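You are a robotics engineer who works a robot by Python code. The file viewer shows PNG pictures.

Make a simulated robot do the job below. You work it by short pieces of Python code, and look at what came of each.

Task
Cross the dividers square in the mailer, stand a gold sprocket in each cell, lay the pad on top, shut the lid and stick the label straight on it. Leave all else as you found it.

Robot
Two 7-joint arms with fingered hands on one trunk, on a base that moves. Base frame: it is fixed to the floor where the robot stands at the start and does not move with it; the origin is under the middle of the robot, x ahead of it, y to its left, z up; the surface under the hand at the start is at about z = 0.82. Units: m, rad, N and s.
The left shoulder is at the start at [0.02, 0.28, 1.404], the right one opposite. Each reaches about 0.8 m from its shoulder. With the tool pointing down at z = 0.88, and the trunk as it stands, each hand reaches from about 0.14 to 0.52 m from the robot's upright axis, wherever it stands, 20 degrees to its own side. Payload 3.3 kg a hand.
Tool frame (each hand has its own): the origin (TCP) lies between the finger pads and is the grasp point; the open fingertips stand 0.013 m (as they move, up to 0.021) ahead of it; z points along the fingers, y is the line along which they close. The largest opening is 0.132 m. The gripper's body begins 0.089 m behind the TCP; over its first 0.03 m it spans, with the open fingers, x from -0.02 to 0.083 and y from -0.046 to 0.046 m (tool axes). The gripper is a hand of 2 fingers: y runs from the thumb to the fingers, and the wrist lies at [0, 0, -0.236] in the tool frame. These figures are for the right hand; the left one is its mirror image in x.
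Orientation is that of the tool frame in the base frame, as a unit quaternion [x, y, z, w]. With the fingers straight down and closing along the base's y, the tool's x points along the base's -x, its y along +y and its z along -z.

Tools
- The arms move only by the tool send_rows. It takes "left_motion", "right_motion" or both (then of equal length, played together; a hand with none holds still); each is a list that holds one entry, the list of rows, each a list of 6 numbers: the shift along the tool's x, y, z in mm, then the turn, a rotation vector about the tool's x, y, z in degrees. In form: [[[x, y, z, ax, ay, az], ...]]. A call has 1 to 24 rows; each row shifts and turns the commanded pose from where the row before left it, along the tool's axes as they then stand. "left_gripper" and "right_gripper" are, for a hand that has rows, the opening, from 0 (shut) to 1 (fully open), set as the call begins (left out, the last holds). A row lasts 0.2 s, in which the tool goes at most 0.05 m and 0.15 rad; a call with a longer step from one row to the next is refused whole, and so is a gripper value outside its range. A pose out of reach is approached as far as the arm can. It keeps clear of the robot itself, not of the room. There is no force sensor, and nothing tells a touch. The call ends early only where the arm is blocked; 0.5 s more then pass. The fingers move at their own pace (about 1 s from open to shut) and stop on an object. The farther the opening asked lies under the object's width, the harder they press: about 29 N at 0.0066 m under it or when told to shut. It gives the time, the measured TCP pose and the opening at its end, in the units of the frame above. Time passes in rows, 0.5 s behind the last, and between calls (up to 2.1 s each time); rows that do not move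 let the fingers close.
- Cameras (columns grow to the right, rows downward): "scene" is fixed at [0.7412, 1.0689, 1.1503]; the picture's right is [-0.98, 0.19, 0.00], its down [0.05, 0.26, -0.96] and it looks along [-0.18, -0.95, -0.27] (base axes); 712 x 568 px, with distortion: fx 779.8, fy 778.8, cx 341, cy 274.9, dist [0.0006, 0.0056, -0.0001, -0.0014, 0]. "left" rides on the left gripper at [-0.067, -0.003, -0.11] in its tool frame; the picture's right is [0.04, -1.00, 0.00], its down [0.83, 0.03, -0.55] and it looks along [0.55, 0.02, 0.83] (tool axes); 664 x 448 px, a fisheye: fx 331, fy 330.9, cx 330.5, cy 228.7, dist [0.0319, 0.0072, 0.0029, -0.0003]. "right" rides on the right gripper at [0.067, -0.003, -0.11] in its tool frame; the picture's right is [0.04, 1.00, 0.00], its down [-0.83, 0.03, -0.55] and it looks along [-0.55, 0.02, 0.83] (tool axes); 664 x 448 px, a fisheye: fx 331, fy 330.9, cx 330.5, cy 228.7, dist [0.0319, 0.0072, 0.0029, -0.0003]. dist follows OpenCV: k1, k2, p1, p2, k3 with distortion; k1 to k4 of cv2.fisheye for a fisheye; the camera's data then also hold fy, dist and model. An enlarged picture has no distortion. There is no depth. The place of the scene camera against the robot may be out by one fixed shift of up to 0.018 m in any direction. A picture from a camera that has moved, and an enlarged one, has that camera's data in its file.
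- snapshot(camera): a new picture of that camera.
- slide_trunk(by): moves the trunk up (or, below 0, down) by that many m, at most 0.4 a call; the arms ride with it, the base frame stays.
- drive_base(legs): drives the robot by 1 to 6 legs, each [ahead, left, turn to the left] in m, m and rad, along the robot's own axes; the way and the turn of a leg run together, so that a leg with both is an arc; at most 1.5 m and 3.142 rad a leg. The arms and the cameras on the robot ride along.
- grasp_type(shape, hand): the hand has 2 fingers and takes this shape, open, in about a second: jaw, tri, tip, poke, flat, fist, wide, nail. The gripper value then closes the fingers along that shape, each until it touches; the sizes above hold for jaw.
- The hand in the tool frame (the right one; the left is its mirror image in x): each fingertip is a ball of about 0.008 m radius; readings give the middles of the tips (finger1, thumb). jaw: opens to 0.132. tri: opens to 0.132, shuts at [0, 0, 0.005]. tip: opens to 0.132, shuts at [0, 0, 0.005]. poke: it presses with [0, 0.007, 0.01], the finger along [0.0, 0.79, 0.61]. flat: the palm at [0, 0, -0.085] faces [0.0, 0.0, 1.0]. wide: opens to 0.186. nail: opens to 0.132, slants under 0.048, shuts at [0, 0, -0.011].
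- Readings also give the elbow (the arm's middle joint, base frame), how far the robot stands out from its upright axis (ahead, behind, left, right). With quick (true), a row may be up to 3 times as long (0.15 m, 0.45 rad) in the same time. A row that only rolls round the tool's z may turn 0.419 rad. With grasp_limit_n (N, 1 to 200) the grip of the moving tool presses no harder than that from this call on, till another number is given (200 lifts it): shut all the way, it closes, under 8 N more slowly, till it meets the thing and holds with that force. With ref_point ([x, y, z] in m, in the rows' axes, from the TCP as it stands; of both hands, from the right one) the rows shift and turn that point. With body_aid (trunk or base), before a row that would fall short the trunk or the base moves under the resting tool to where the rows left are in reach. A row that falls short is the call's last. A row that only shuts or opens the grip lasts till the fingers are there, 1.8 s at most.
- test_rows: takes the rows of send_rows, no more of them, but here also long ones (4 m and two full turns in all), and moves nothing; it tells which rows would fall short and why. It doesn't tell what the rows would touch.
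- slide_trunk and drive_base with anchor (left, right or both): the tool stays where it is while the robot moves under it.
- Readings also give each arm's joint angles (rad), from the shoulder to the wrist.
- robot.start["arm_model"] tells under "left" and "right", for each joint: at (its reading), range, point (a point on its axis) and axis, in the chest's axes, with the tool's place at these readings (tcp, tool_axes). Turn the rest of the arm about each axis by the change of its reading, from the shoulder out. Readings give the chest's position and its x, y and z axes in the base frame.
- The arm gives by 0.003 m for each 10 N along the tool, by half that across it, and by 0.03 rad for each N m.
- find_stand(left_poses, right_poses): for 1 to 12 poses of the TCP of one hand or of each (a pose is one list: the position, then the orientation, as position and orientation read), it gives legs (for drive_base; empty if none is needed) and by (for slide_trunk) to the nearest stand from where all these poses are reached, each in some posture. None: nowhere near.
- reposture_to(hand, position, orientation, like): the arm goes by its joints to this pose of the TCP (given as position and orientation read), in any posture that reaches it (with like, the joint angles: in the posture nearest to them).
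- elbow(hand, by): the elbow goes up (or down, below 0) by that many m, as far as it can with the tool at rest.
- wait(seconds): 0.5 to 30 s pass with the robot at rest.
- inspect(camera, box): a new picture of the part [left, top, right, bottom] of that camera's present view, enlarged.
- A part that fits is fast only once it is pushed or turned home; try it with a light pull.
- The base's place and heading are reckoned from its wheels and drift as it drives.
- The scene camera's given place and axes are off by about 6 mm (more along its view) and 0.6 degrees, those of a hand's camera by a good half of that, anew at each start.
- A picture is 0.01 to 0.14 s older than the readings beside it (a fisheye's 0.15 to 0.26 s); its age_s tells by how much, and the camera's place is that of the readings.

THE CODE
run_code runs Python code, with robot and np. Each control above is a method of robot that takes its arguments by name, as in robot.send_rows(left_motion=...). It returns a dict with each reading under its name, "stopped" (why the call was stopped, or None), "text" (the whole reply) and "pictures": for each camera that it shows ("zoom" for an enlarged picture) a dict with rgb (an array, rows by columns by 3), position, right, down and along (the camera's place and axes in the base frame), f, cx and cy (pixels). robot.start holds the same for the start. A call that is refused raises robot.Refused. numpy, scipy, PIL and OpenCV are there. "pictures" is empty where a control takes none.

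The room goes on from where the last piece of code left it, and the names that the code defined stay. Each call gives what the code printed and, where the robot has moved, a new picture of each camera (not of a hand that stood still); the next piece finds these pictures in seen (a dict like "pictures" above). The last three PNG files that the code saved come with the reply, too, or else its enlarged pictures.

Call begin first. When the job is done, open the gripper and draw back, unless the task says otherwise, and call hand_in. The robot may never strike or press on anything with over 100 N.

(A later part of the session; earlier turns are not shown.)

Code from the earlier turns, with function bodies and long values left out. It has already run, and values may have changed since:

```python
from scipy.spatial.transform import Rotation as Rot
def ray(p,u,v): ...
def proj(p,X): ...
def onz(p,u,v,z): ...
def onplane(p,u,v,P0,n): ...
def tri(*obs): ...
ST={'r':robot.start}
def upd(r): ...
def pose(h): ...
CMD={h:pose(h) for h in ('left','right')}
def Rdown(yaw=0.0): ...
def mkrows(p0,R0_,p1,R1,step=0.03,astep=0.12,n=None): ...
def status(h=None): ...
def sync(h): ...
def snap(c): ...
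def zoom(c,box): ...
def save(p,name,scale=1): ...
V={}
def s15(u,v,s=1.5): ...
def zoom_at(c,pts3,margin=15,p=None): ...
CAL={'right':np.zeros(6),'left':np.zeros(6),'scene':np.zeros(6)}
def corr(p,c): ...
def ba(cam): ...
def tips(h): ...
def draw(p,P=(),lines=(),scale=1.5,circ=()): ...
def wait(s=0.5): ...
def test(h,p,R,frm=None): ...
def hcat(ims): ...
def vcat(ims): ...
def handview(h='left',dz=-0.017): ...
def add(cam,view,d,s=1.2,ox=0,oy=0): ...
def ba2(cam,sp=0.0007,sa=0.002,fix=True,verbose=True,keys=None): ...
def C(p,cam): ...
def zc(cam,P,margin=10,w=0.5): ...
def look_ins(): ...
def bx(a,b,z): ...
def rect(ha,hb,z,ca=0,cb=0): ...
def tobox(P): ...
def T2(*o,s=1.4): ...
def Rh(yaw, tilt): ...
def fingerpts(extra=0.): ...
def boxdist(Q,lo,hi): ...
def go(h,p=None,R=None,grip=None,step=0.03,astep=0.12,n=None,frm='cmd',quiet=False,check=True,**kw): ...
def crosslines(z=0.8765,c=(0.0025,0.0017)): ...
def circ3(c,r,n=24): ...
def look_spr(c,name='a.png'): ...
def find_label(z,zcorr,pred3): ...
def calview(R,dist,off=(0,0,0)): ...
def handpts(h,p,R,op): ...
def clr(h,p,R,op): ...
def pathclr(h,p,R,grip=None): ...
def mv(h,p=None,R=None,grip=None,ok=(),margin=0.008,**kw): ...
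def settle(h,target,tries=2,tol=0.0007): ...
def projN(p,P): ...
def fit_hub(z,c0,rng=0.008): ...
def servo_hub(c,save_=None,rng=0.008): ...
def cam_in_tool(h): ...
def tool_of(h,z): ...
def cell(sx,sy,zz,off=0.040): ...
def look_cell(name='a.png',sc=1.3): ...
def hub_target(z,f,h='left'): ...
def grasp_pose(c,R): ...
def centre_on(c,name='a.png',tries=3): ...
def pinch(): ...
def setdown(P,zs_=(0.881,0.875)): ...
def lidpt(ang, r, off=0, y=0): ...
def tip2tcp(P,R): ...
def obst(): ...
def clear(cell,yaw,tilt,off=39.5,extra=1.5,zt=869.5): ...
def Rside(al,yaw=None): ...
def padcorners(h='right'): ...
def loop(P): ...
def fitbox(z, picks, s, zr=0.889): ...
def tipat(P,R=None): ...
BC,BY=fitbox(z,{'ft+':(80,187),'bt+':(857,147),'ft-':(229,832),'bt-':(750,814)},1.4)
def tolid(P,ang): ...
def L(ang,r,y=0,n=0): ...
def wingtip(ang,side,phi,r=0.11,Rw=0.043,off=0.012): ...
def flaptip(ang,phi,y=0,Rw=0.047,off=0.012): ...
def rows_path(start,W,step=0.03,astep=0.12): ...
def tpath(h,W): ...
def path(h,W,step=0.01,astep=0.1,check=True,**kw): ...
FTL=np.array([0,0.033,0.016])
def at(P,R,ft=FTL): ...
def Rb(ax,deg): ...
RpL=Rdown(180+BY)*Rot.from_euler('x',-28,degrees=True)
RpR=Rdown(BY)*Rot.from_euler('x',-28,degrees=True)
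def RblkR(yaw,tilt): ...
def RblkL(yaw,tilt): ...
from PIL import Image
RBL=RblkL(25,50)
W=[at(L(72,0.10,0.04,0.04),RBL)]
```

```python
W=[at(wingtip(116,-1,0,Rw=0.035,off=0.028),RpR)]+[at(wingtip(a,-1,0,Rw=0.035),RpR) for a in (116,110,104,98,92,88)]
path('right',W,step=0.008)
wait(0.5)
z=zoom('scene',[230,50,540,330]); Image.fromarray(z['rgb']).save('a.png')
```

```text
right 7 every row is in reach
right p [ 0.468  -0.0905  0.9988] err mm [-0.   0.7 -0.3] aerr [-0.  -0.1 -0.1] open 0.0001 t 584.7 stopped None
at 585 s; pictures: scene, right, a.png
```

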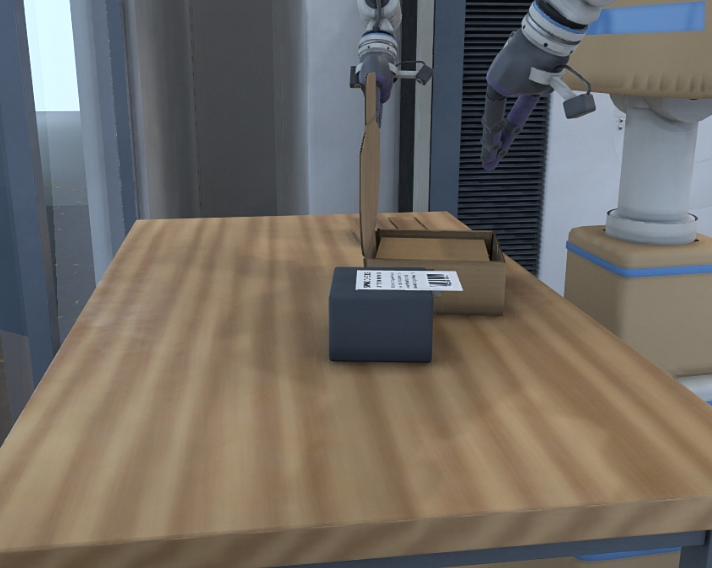

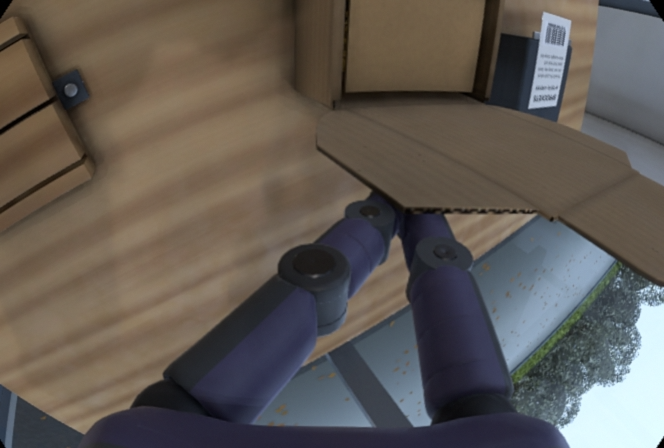

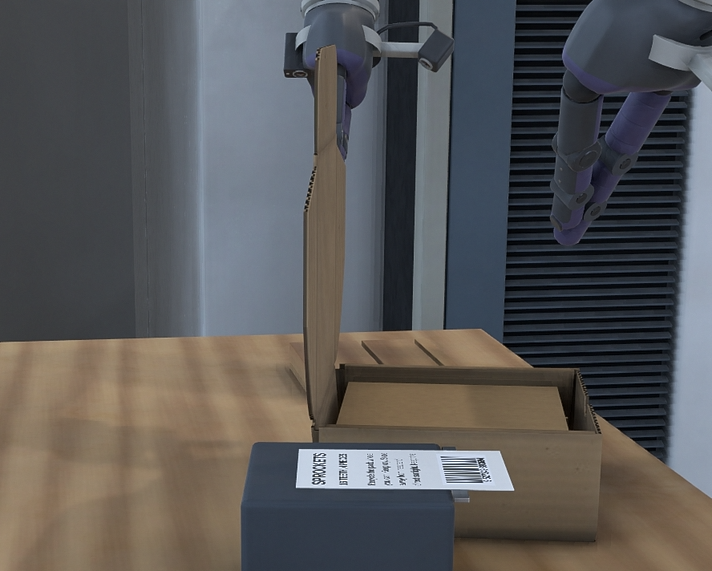

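```python
W=[at(wingtip(a,-1,0,Rw=0.035),RpR) for a in (82,76,70)]
path('right',W,step=0.008)
wait(0.5)
z1=zoom('scene',[230,50,540,330])
W=[at(wingtip(a,-1,0,Rw=0.035),RpR) for a in (76,82,88,94,100,104)]
path('right',W,step=0.010)
wait(0.5)
z2=zoom('scene',[230,50,540,330])
def lidlines(ang,pl=0,pr=0,pf=0):
    out=[]
    P=[L(ang,0,0.0803),L(ang,0.164,0.0803),L(ang,0.164,-0.0803),L(ang,0,-0.0803)]
    out+=list(zip(P,P[1:]+P[:1]))
    for side,ph in ((1,pl),(-1,pr)):
        f=np.radians(ph)
        Q=[L(ang,r,side*(0.0803+w*np.cos(f)),w*np.sin(f)) for r,w in ((0.001,0),(0.02,0.033),(0.045,0.05),(0.071,0.056),(0.136,0.056),(0.157,0))]
        out+=list(zip(Q[:-1],Q[1:]))
    f=np.radians(pf)
    Q=[L(ang,0.164+w*np.cos(f),y,w*np.sin(f)) for y,w in ((0.0755,0),(0.0755,0.06),(-0.0755,0.06),(-0.0755,0))]
    out+=list(zip(Q[:-1],Q[1:]))
    return out
def boxlines(z=0.889):
    P=[bx(a,b,z) for a,b in ((-0.0855,0.0915),(0.0852,0.0915),(0.0852,-0.0915),(-0.0855,-0.0915))]
    return list(zip(P,P[1:]+P[:1]))
print(CAL.keys())
Image.fromarray(z1['rgb']).save('a.png'); Image.fromarray(z2['rgb']).save('b.png')
pr_=C(snap('right'),'right'); draw(pr_,lines=lidlines(92)+boxlines(),scale=1.5).save('c.png')
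```

```text
right 3 every row is in reach
right p [ 0.4358 -0.0794  0.9967] err mm [ 0.9  1.4 -0.4] aerr [-0.  -0.2 -0.2] open 0.0001 t 586.8 stopped None
right 6 every row is in reach
right p [ 0.4972 -0.1001  0.9901] err mm [ 0.5  0.1 -1.6] aerr [-0. -0. -0.] open 0.0001 t 589.8 stopped None
dict_keys(['right', 'left', 'scene'])
at 590 s; pictures: scene, right, a.png, b.png, c.png
```

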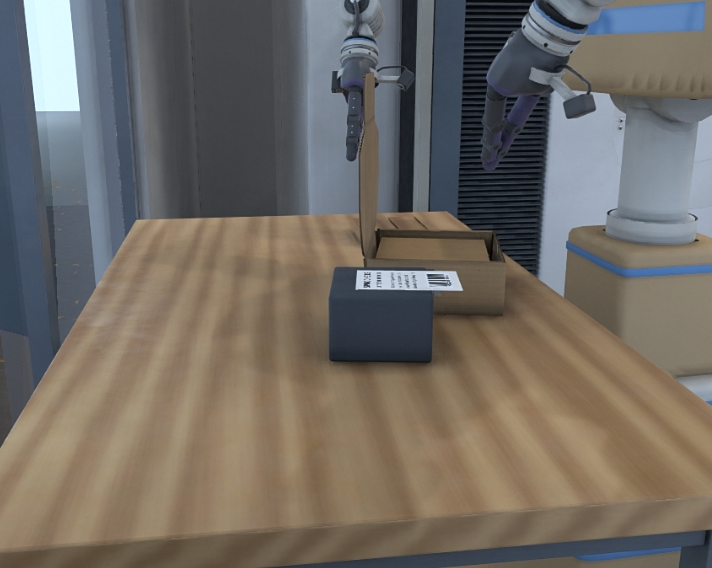

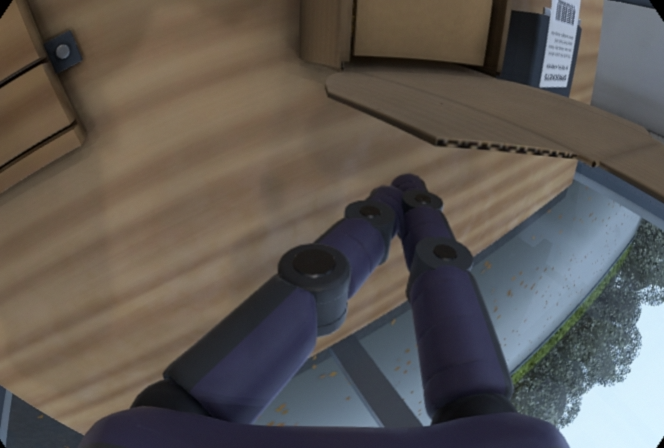

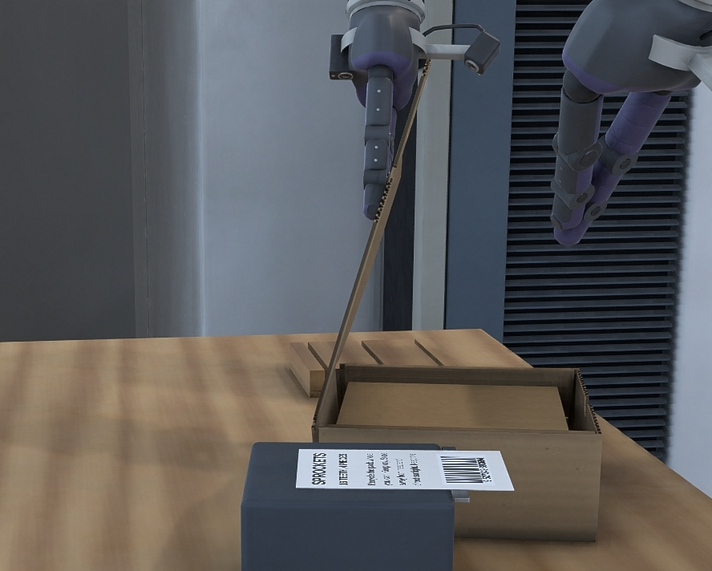

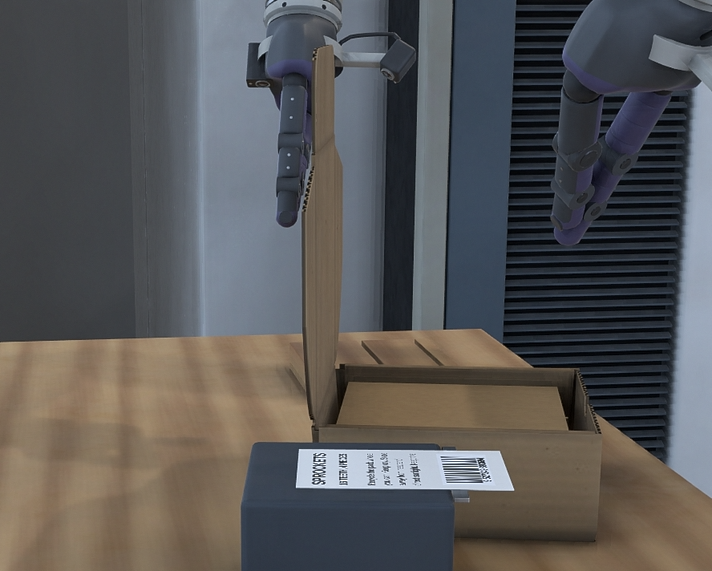

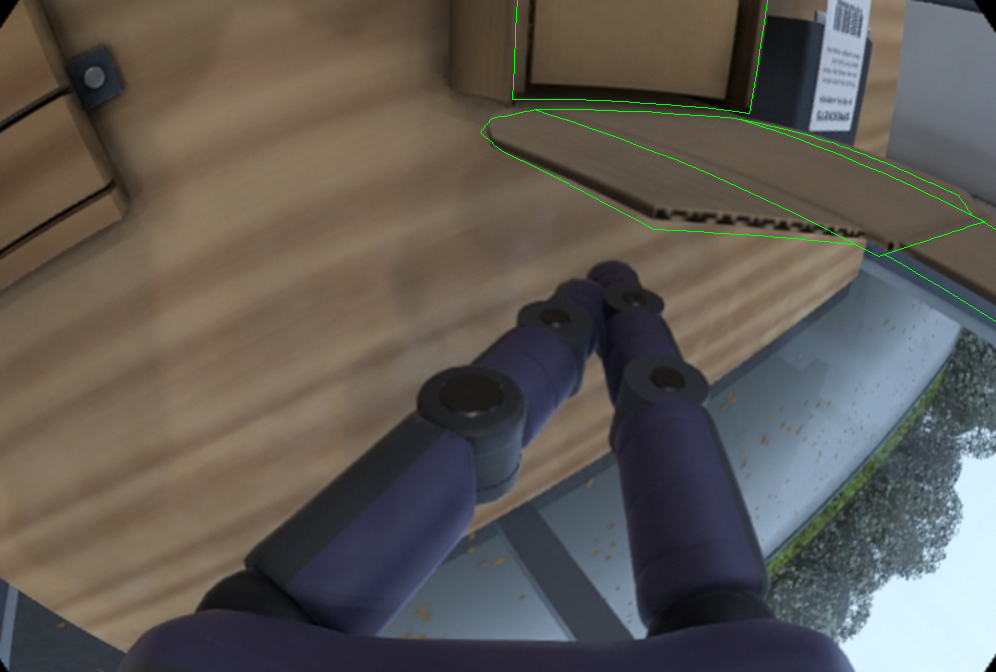

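```python
LID=90
RBL=RblkL(22,55)
W=[at(L(90,0.115,0.03,0.07),RBL), at(L(90,0.105,0.005,0.02),RBL), at(L(90,0.105,0.005,0.011),RBL)]
path('left',W,step=0.02)
wait(0.5)
z2=zoom('scene',[230,50,540,330]); Image.fromarray(z2['rgb']).save('a.png')
```

```text
left 3 every row is in reach
left p [0.505  0.1    1.0042] err mm [-2.6  1.9  0. ] aerr [-0.1 -0.1 -0.3] open 0.0002 t 593.3 stopped None
at 594 s; pictures: scene, left, a.png
```

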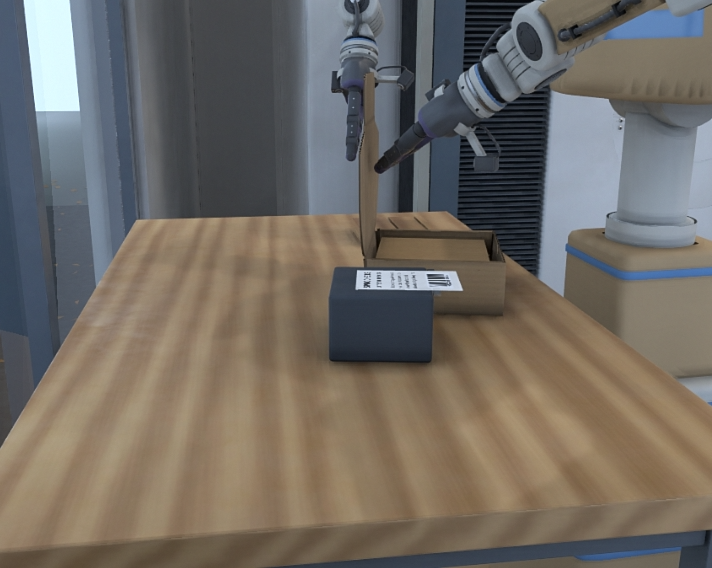

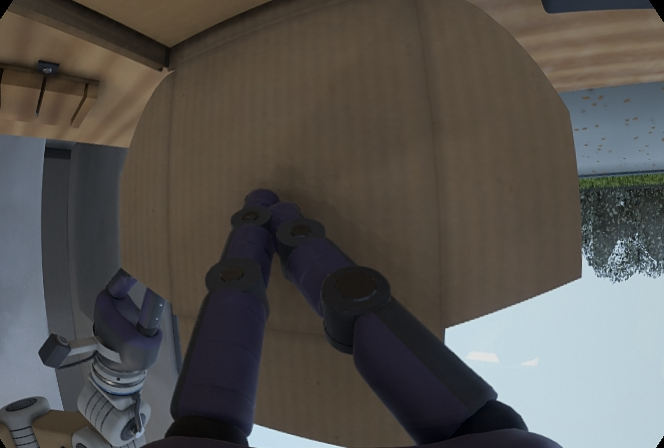

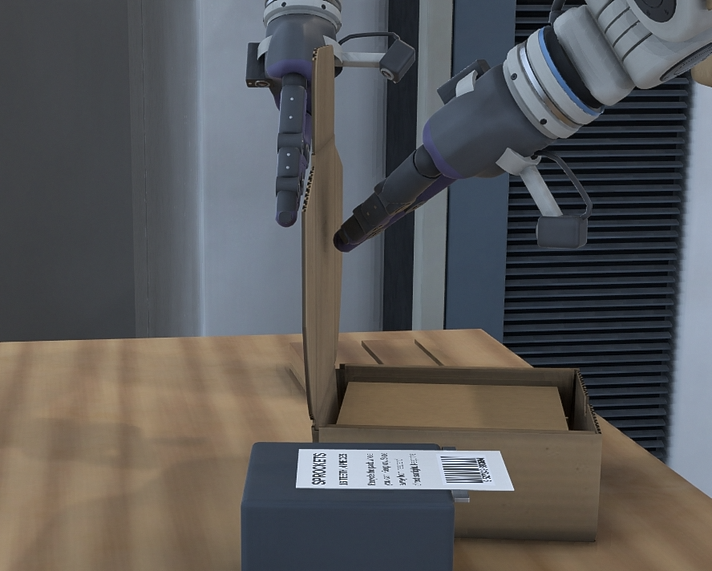

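```python
W=[at(wingtip(90,-1,0,Rw=0.045,off=0.02),RpR)]+[at(wingtip(90,-1,ph,Rw=0.045),RpR) for ph in (0,15,30,45,60)]
path('right',W,step=0.007)
wait(0.5)
z2=zoom('scene',[230,50,540,330]); Image.fromarray(z2['rgb']).save('a.png')
pl_=C(snap('left'),'left'); draw(pl_,lines=lidlines(90,0,60)+boxlines(),scale=1.5).save('b.png')
pr_=C(snap('right'),'right'); draw(pr_,lines=lidlines(90,0,60)+boxlines(),scale=1.5).save('c.png')
```

```text
right 6 every row is in reach
right p [ 0.4315 -0.0797  0.9985] err mm [ 2.1 -2.8 -0.1] aerr [-0.2 -0.3 -0.4] open 0.0001 t 597.1 stopped None
at 598 s; pictures: scene, right, a.png, b.png, c.png
```

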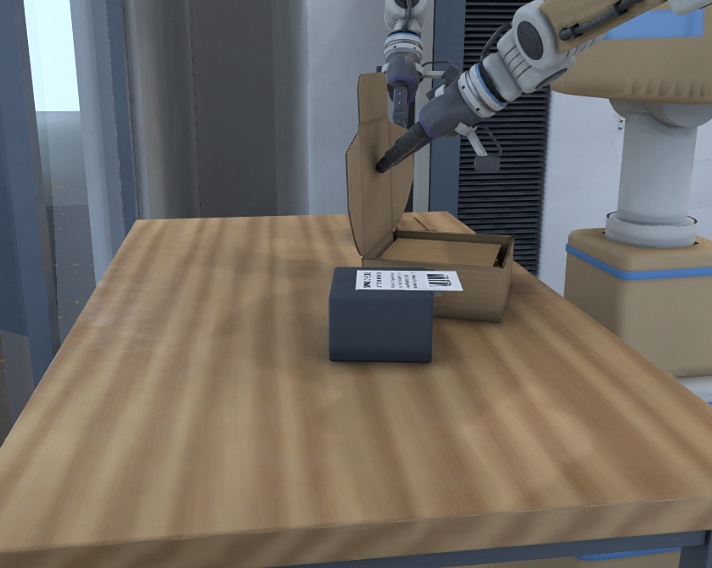

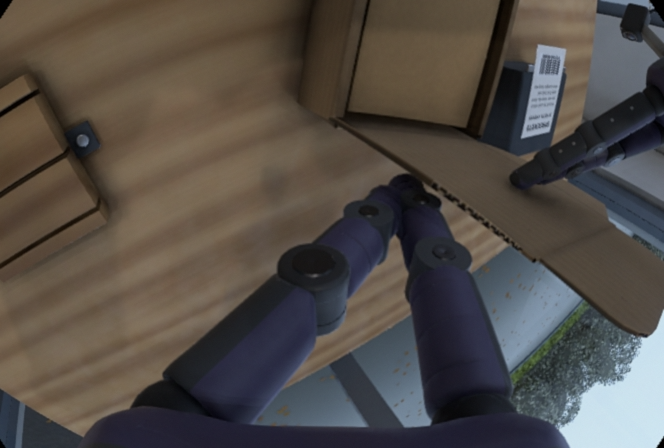

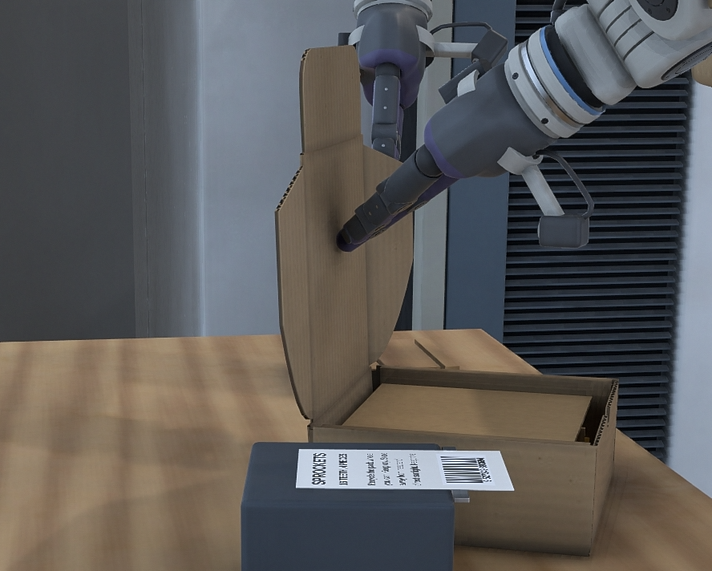

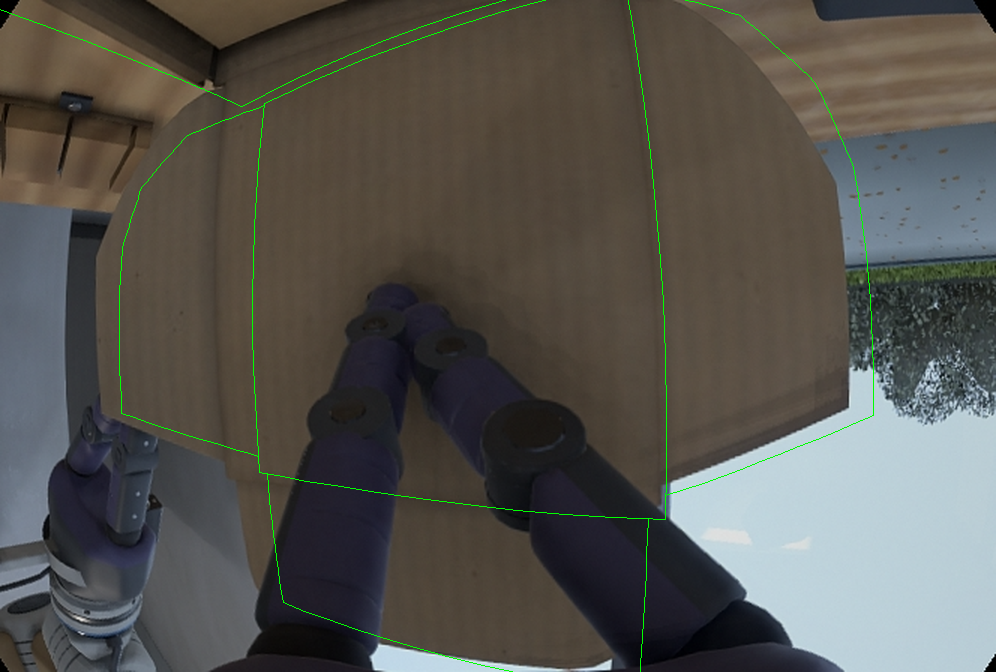

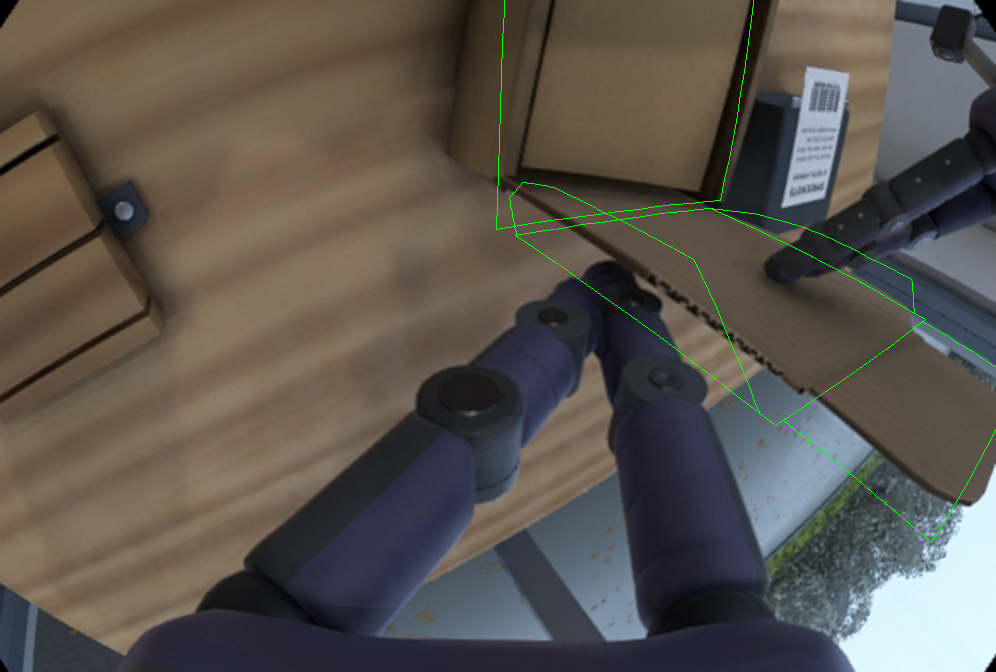

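```python
zr_=C(zoom('right',[290,0,560,182]),'right'); V['r1']=zr_
draw(zr_,scale=1.4).save('a.png')
zs=C(zoom('scene',[340,200,530,352]),'scene'); V['s1']=zs
draw(zs,scale=1.4).save('b.png')
```

```text
at 598 s; pictures: a.png, b.png
```

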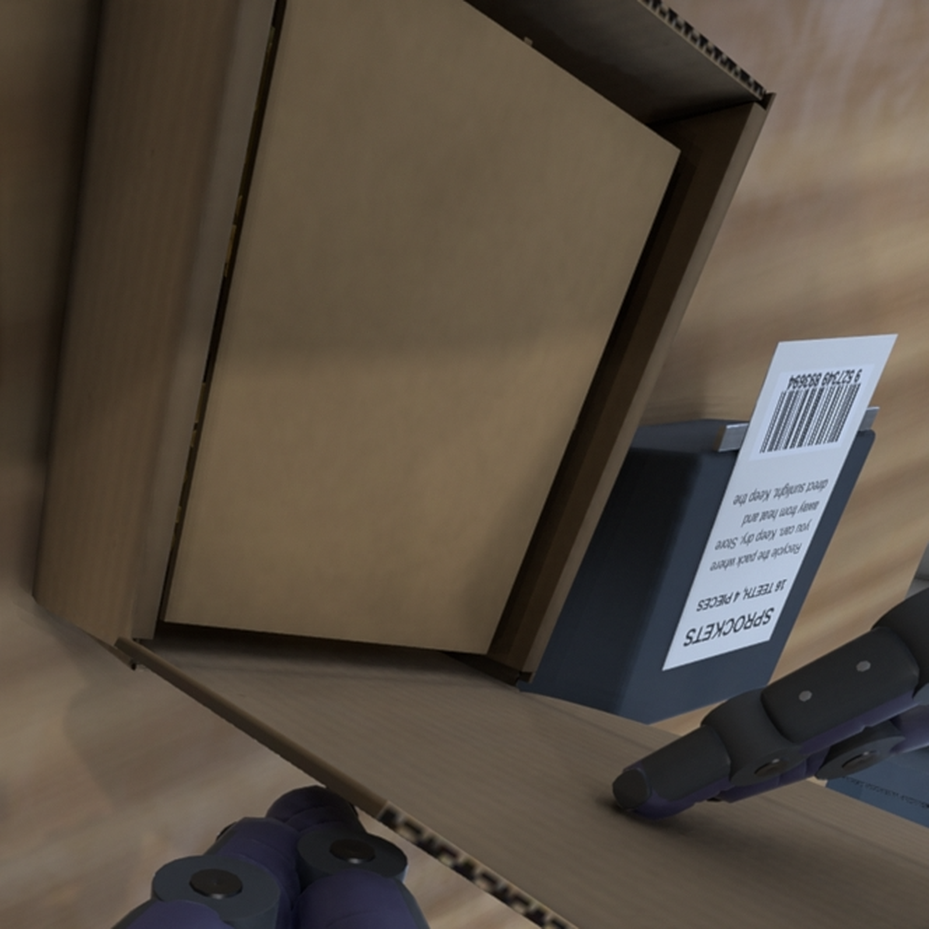

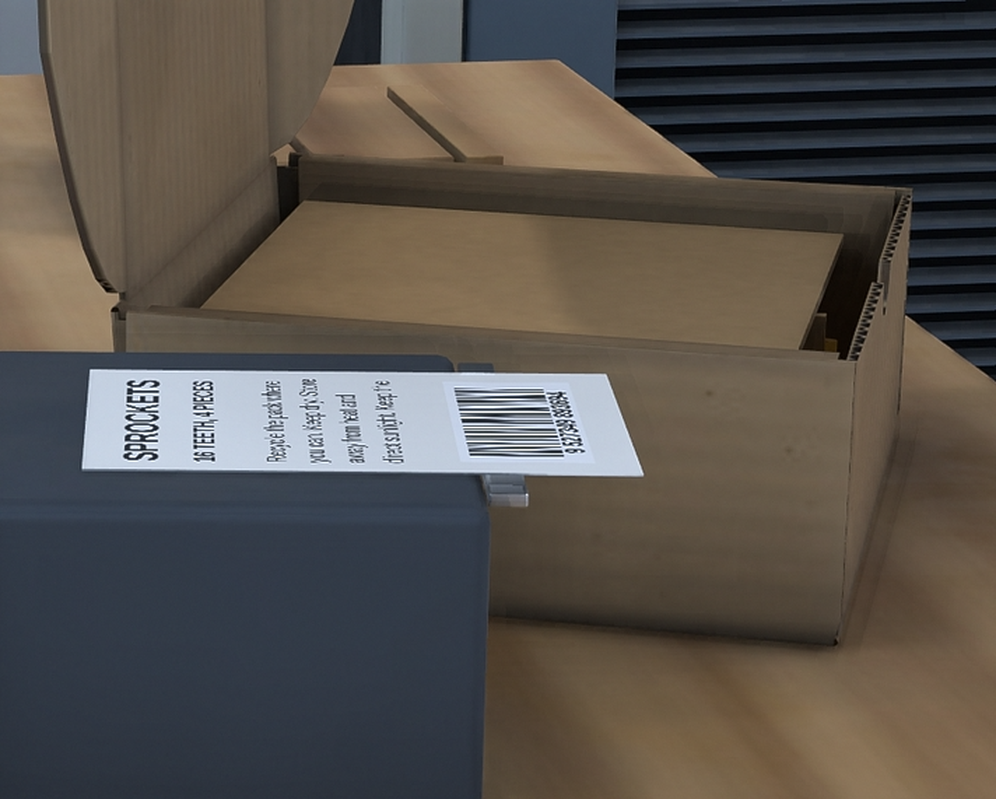

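```python
BC_old,BY_old=BC.copy(),BY
BC,BY=fitbox(V['r1'],{'ft+':(775,95),'bt+':(531,681),'bt-':(117,641)},1.4)
for h in ('left','right'):
    t=tips(h)[0]; print(h,tobox(t).round(4))
pr_=C(snap('right'),'right'); draw(pr_,lines=lidlines(90,0,25)+boxlines(),scale=1.5).save('a.png')
pl_=C(snap('left'),'left'); draw(pl_,lines=lidlines(90,0,25)+boxlines(),scale=1.5).save('b.png')
```

```text
box [0.4149 0.1026] -27.67689496730168 res mm [[1.5, -2.3], [-2.8, -2.8], [1.3, 5.0]]
left [0.086  0.0029 0.9929]
right [ 0.0923 -0.1165  0.9989]
at 598 s; pictures: a.png, b.png
```

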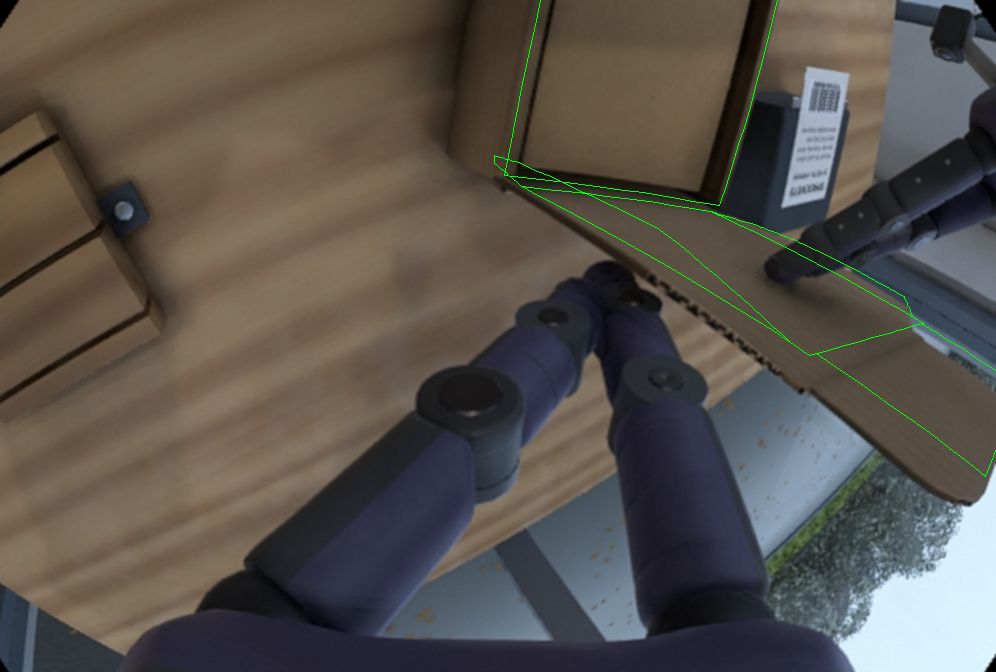

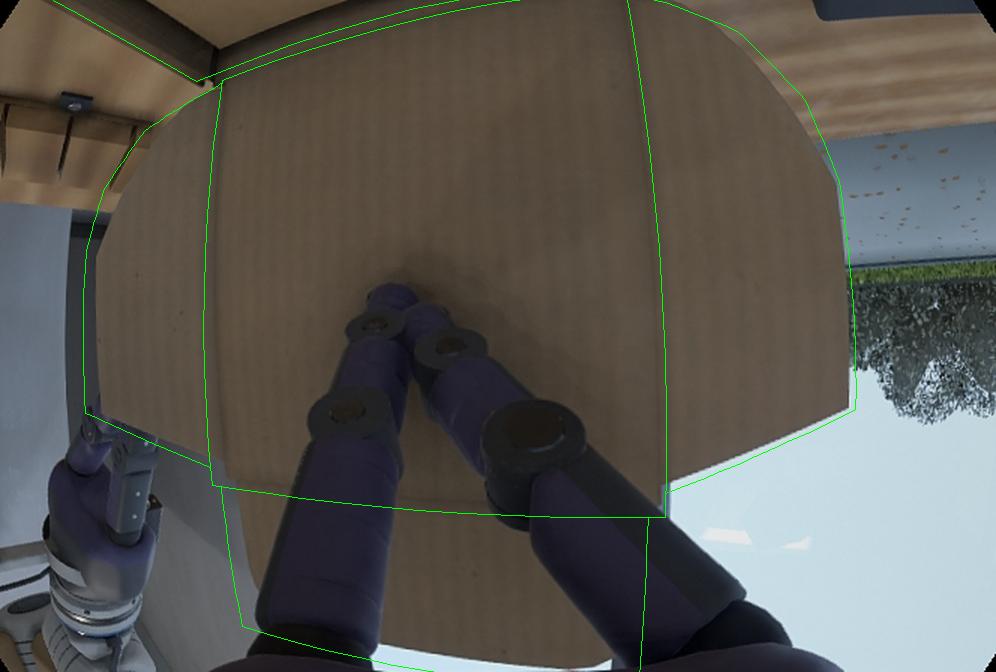

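```python
tR=tobox(tips('right')[0])
W=[at(bx(tR[0]+0.03,tR[1]-0.008,1.0),RpR), at(bx(tR[0]+0.035,-0.19,1.01),RpR)]
path('right',W,step=0.012)
tL=tobox(tips('left')[0])
W=[at(bx(0.03,0.02,1.015),RBL), at(bx(-0.04,0.11,1.03),Rh(180+BY-45,20))]
path('left',W,step=0.02)
z=zc('left',[bx(a,b,0.889) for a in (-0.1,0.1) for b in (-0.1,0.1)]); V['l1']=z
draw(z,lines=boxlines(),scale=1.4).save('a.png')
```

```text
right 2 every row is in reach
right p [ 0.4299 -0.1604  1.0092] err mm [ 1.5 -0.6  0.6] aerr [-0.1 -0.3 -0.1] open 0.0001 t 599.9 stopped None
left 2 every row is in reach
left p [0.46   0.2345 1.0434] err mm [-0.4  0.9 -1.6] aerr [-0.  -0.  -0.1] open 0.0002 t 603.0 stopped None
at 603 s; pictures: scene, right, left, a.png
```

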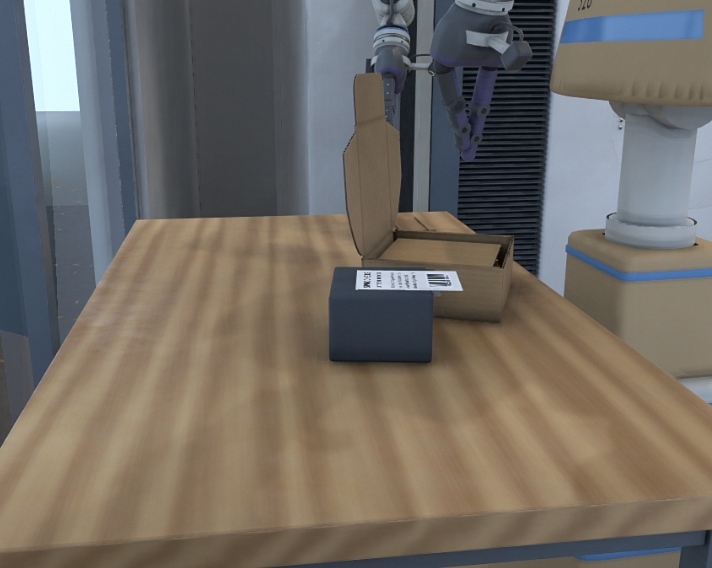

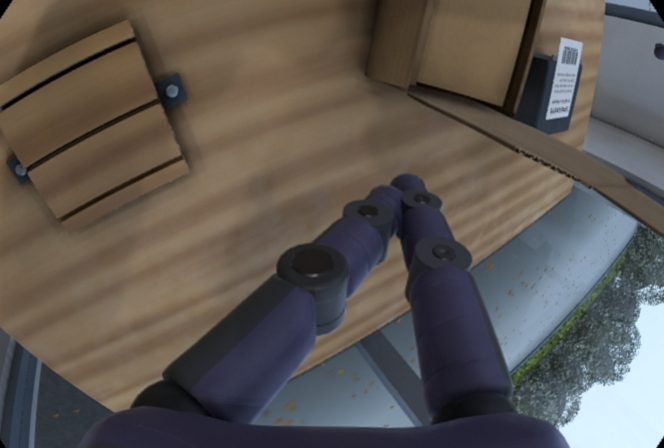

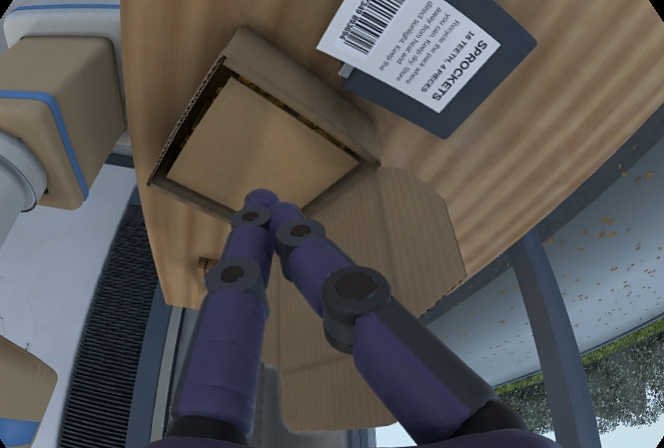

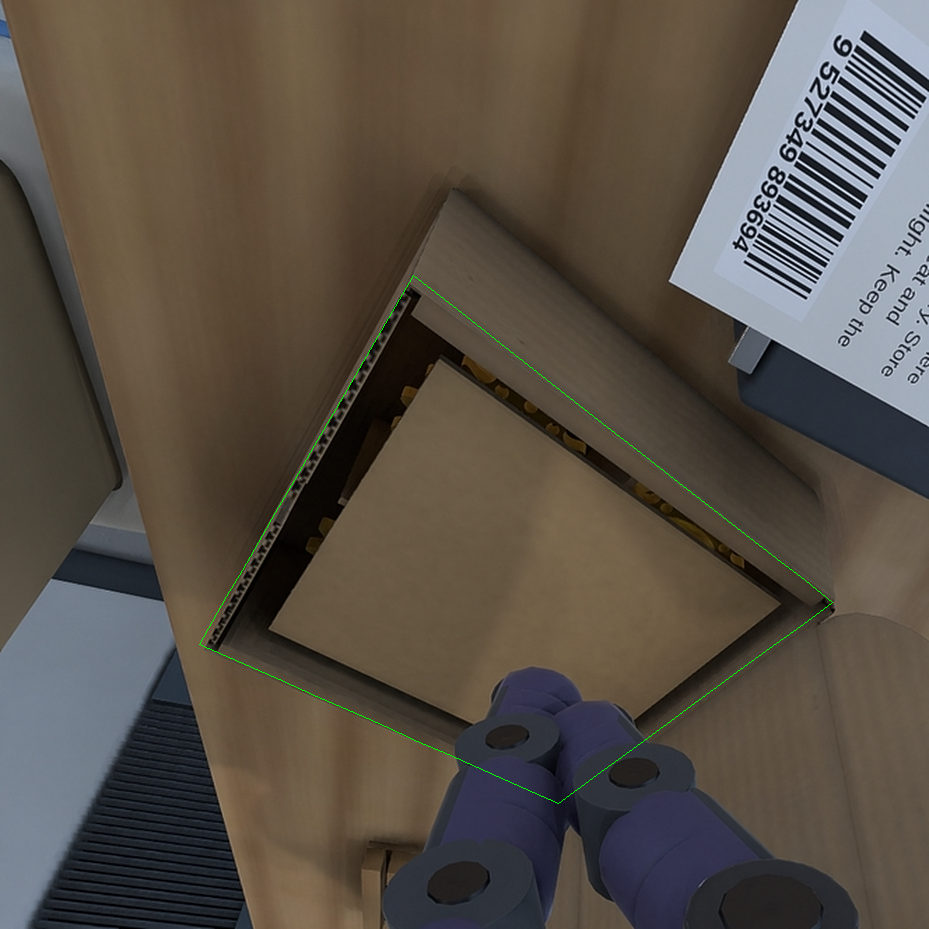

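```python
BC,BY=fitbox(V['l1'],{'ft+':(414,279),'bt+':(835,606),'ft-':(204,646)},1.4)
Rpu=Rot.from_euler('x',-10,degrees=True)*Rdown(180)
P0=bx(-0.064,0.0915+0.017,0.868)
print(P0)
W=[at(P0+[0,0,0.12],Rpu),at(P0+[0,0,0.05],Rpu),at(P0,Rpu)]
path('left',W,step=0.02)
P1=bx(-0.064,0.0915+0.008,0.868); d=np.array([-0.066,-0.064,0])
path('left',[at(P1,Rpu),at(P1+0.45*d,Rpu)],step=0.007)
z=zc('left',[bx(a,b,0.889) for a in (-0.11,0.1) for b in (-0.12,0.1)]); V['l1']=z
draw(z,lines=boxlines(),scale=1.4).save('a.png')
```

```text
box [0.416  0.1016] -27.70338943699504 res mm [[1.0, -0.2], [-0.5, 0.6], [-0.5, -0.4]]
[0.4098 0.2274 0.868 ]
left 4 every row is in reach
left p [0.4073 0.2636 0.876 ] err mm [-2.5  0.9 -2. ] aerr [ 0.5 -0.  -0.2] open 0.0002 t 607.9 stopped None
left 2 every row is in reach
left p [0.3754 0.2273 0.8772] err mm [-0.5  1.4 -0.8] aerr [ 0.5 -0.2 -0.2] open 0.0002 t 609.9 stopped None
at 610 s; pictures: scene, left, a.png
```

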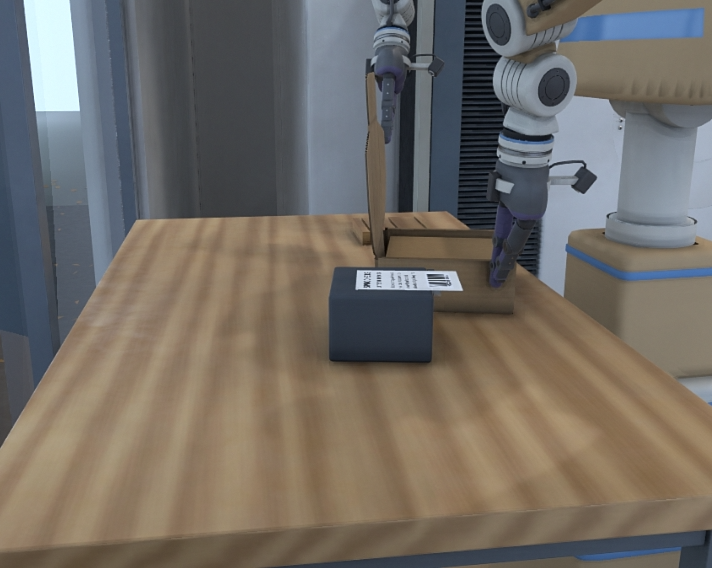

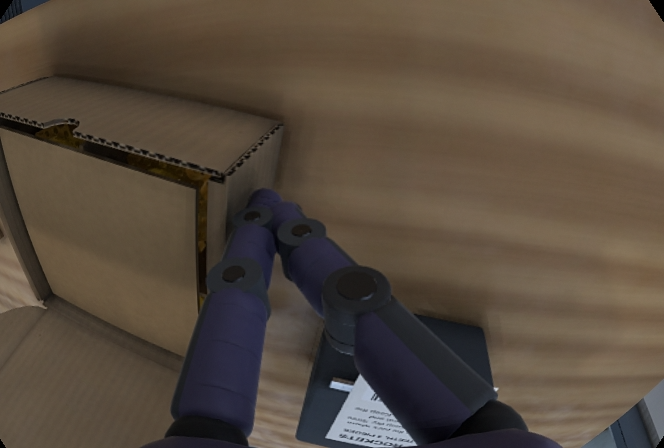

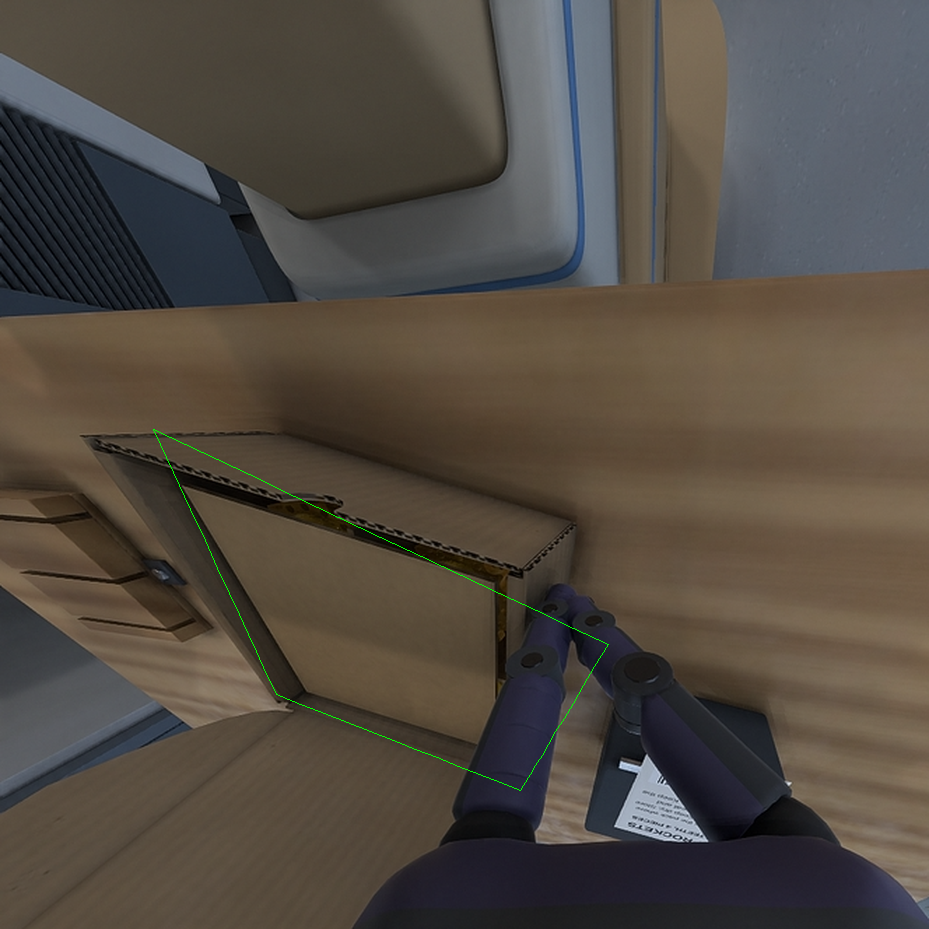

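```python
BC,BY=fitbox(V['l1'],{'ft+':(524,571),'bt-':(278,702),'ft-':(80,436)},1.4)
print(tobox(tips('left')[0]))
```

```text
box [0.4044 0.0834] -16.445369375484677 res mm [[-0.9, 3.8], [2.5, -3.0], [-1.5, -0.9]]
[-0.0588  0.0975  0.8655]
at 610 s; pictures: none, as the robot has not moved
```

```python
Pc=CMD['left'][0]+Rpu.apply(FTL)
path('left',[at(Pc+np.array([-0.031,-0.036,0]),Rpu)],step=0.007)
Pc=CMD['left'][0]+Rpu.apply(FTL)
path('left',[at(Pc+[0,0.012,0],Rpu),at(Pc+[0,0.015,0.11],Rpu)],step=0.02)
path('left',[at(np.array([0.36,0.14,1.02]),Rh(180-35,15))],step=0.02)
z=zc('left',[np.array([0.395+a,0.06+b,0.889]) for a in (-0.1,0.1) for b in (-0.1,0.1)]); V['l1']=z
draw(z,lines=boxlines(),scale=1.4).save('a.png')
```

```text
left 1 every row is in reach
left p [0.3443 0.191  0.8772] err mm [-0.6  1.1 -0.8] aerr [ 0.5 -0.1 -0.2] open 0.0002 t 612.1 stopped None
left 2 every row is in reach
left p [0.3433 0.2036 0.9852] err mm [-1.6 -1.3 -2.8] aerr [ 0.2 -0.4 -0.2] open 0.0002 t 613.8 stopped None
left 1 every row is in reach
left p [0.3742 0.17   1.0332] err mm [-1.3  0.6 -2.3] aerr [ 0.3 -0.  -0.2] open 0.0002 t 616.2 stopped None
at 617 s; pictures: scene, left, a.png
```

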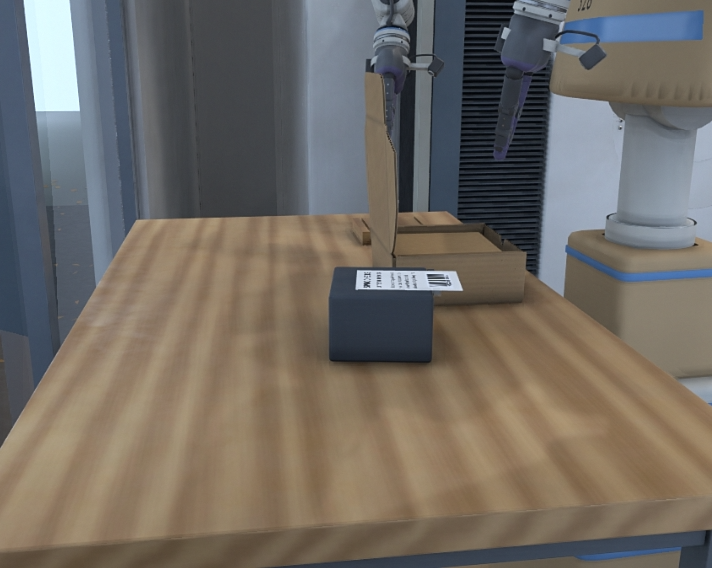

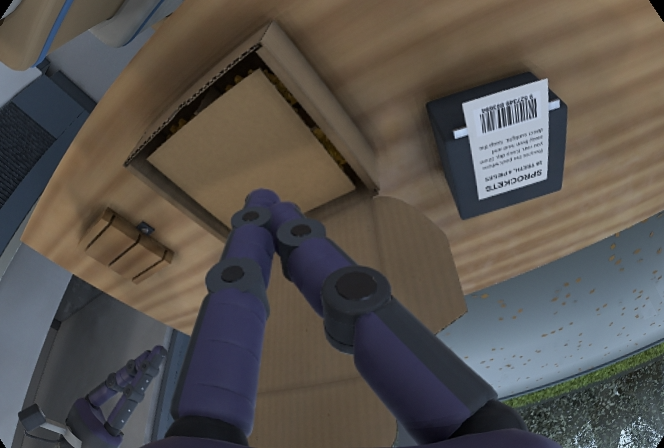

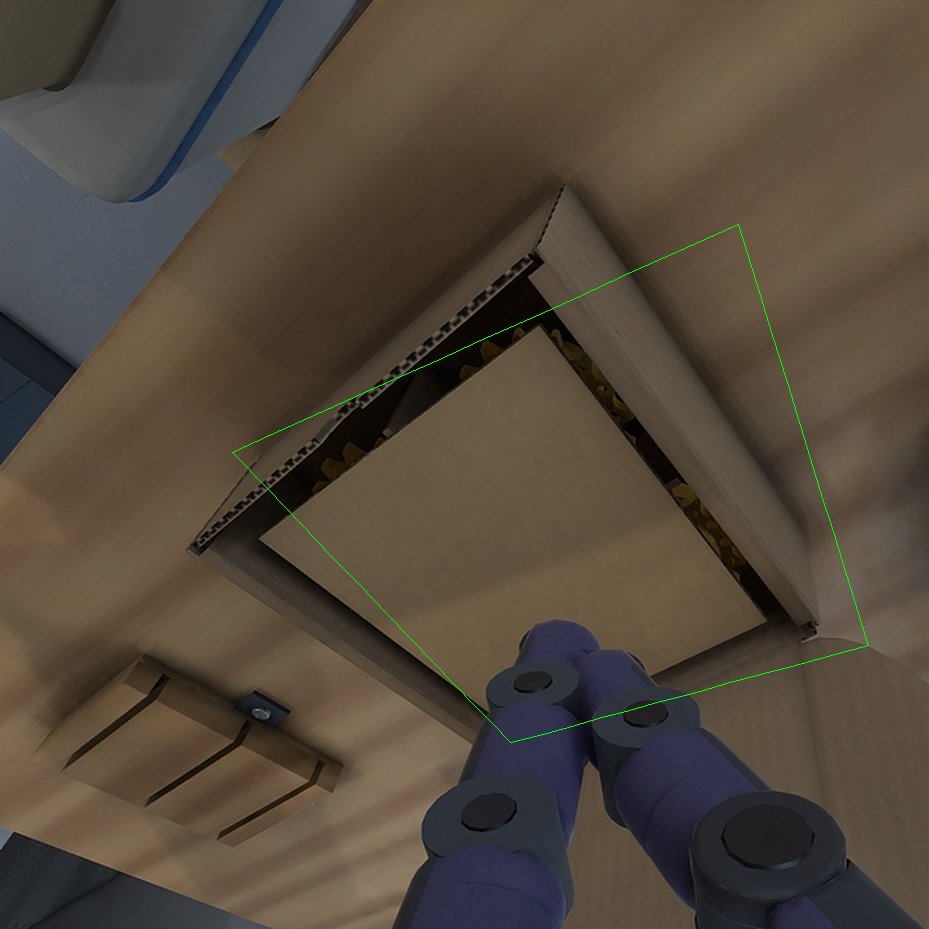

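```python
BC,BY=fitbox(V['l1'],{'ft+':(537,248),'bt+':(820,628),'ft-':(186,550)},1.4)
pl_=C(snap('left'),'left'); draw(pl_,lines=lidlines(92,0,0)+boxlines(),scale=1.5).save('a.png')
pr_=C(snap('right'),'right'); draw(pr_,lines=lidlines(92,0,0)+boxlines(),scale=1.5).save('b.png')
RpR=Rb([1,0,0],28)*Rdown(BY); RpL=Rb([1,0,0],-28)*Rdown(180+BY)
print(RpR.as_matrix().round(2),RpL.as_matrix().round(2))
for y in (0.0,0.03):
  for tl in (0,15,30):
    R=Rh(90+BY,tl); 
    W=[(L(92,0.26,y,-0.0015),R),(L(92,0.148,y,-0.0015),R)]
    print(y,tl,end=' '); tpath('left',W)
for y in (0.0,-0.03):
  for tl in (0,15,30):
    R=Rb([1,0,0],tl)*Rdown(90+BY)
    W=[(L(92,0.26,y,-0.0015),R),(L(92,0.148,y,-0.0015),R)]
    print(y,tl,end=' '); tpath('right',W)
print(ST['r']['text'])
```

```text
box [0.3975 0.0506] -4.257652656843432 res mm [[0.7, 0.4], [-0.8, -0.1], [0.1, -0.3]]
[[-1.    0.07  0.03]
 [ 0.07  0.88  0.47]
 [ 0.    0.47 -0.88]] [[ 1.   -0.07 -0.03]
 [-0.07 -0.88 -0.47]
 [-0.    0.47 -0.88]]
0.0 0 left 3 left hand would fall short: row 2, 3 (row 2: the arm would meet the robot's body; short by 0.022 m and 0.105 rad; no clear posture reaches the last pose from here; it does with the base 0.1 m ahead and 0.0 to the left; it does with the tool turned by [-0.017, -0.262, 0.0] rad about the base axes; with body_aid the robot looks for a place from which the rows are in reach)
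0.0 15 left 3 every row is in reach
0.0 30 left 3 every row is in reach
0.03 0 left 3 left hand would fall short: row 2 (row 2: the arm would meet the robot's body; short by 0.006 m and 0.035 rad; another posture of the arm reaches the last pose; with body_aid the robot looks for a place from which the rows are in reach)
0.03 15 left 3 every row is in reach
0.03 30 left 3 every row is in reach
0.0 0 right 3 right hand would fall short: row 2, 3 (row 2: the arm would meet the robot's body; short by 0.031 m and 0.227 rad; no clear posture reaches the last pose from here; it does with the base 0.1 m ahead and 0.0 to the left; it does with the tool turned by [-0.017, -0.262, 0.0] rad about the base axes; with body_aid the robot looks for a place from which the rows are in reach)
0.0 15 right 3 every row is in reach
0.0 30 right 3 every row is in reach
-0.03 0 right 3 right hand would fall short: row 2, 3 (row 2: the arm would meet the robot's body; short by 0.012 m and 0.105 rad; another posture of the arm reaches the last pose; with body_aid the robot looks for a place from which the rows are in reach)
-0.03 15 right 3 every row is in reach
-0.03 30 right 3 every row is in reach
time_s: 616.7
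left_position: [0.3743, 0.1701, 1.0332]
left_orientation: [0.945, -0.3, 0.124, 0.037]
left_opening: 0.0002
left_shape: flat
left_fingertips: [[-0.0002, 0.033, 0.0169], [0.0007, 0.0234, 0.0013]]
left_joint angles: [1.916, 0.37, -1.796, 2.398, -1.232, -0.119, 1.4]
left_elbow: [0.3586, 0.3966, 1.3871]
right_position: [0.4288, -0.1601, 1.0093]
right_orientation: [0.147, 0.959, 0.239, 0.039]
right_opening: 0.0001
right_shape: flat
right_fingertips: [[-0.0002, 0.0346, 0.0176], [-0.0002, 0.0238, 0.0012]]
right_joint angles: [1.635, 0.97, -1.73, 2.147, -0.97, 0.01, 1.468]
right_elbow: [0.2764, -0.4638, 1.3037]
trunk travel left (down, up): [-0.583, 0.178]
robot x, y, heading: [0.0707, 0.0366, -0.001]
stands out: [0.382, 0.307, 0.427, 0.569]
chest position: [0.0758, 0.0376, 1.2988]
chest axes: [[0.9999, -0.0025, -0.0102], [0.0025, 1.0, 0.0008], [0.0102, -0.0008, 0.9999]]
at 617 s; pictures: scene, a.png, b.png
```

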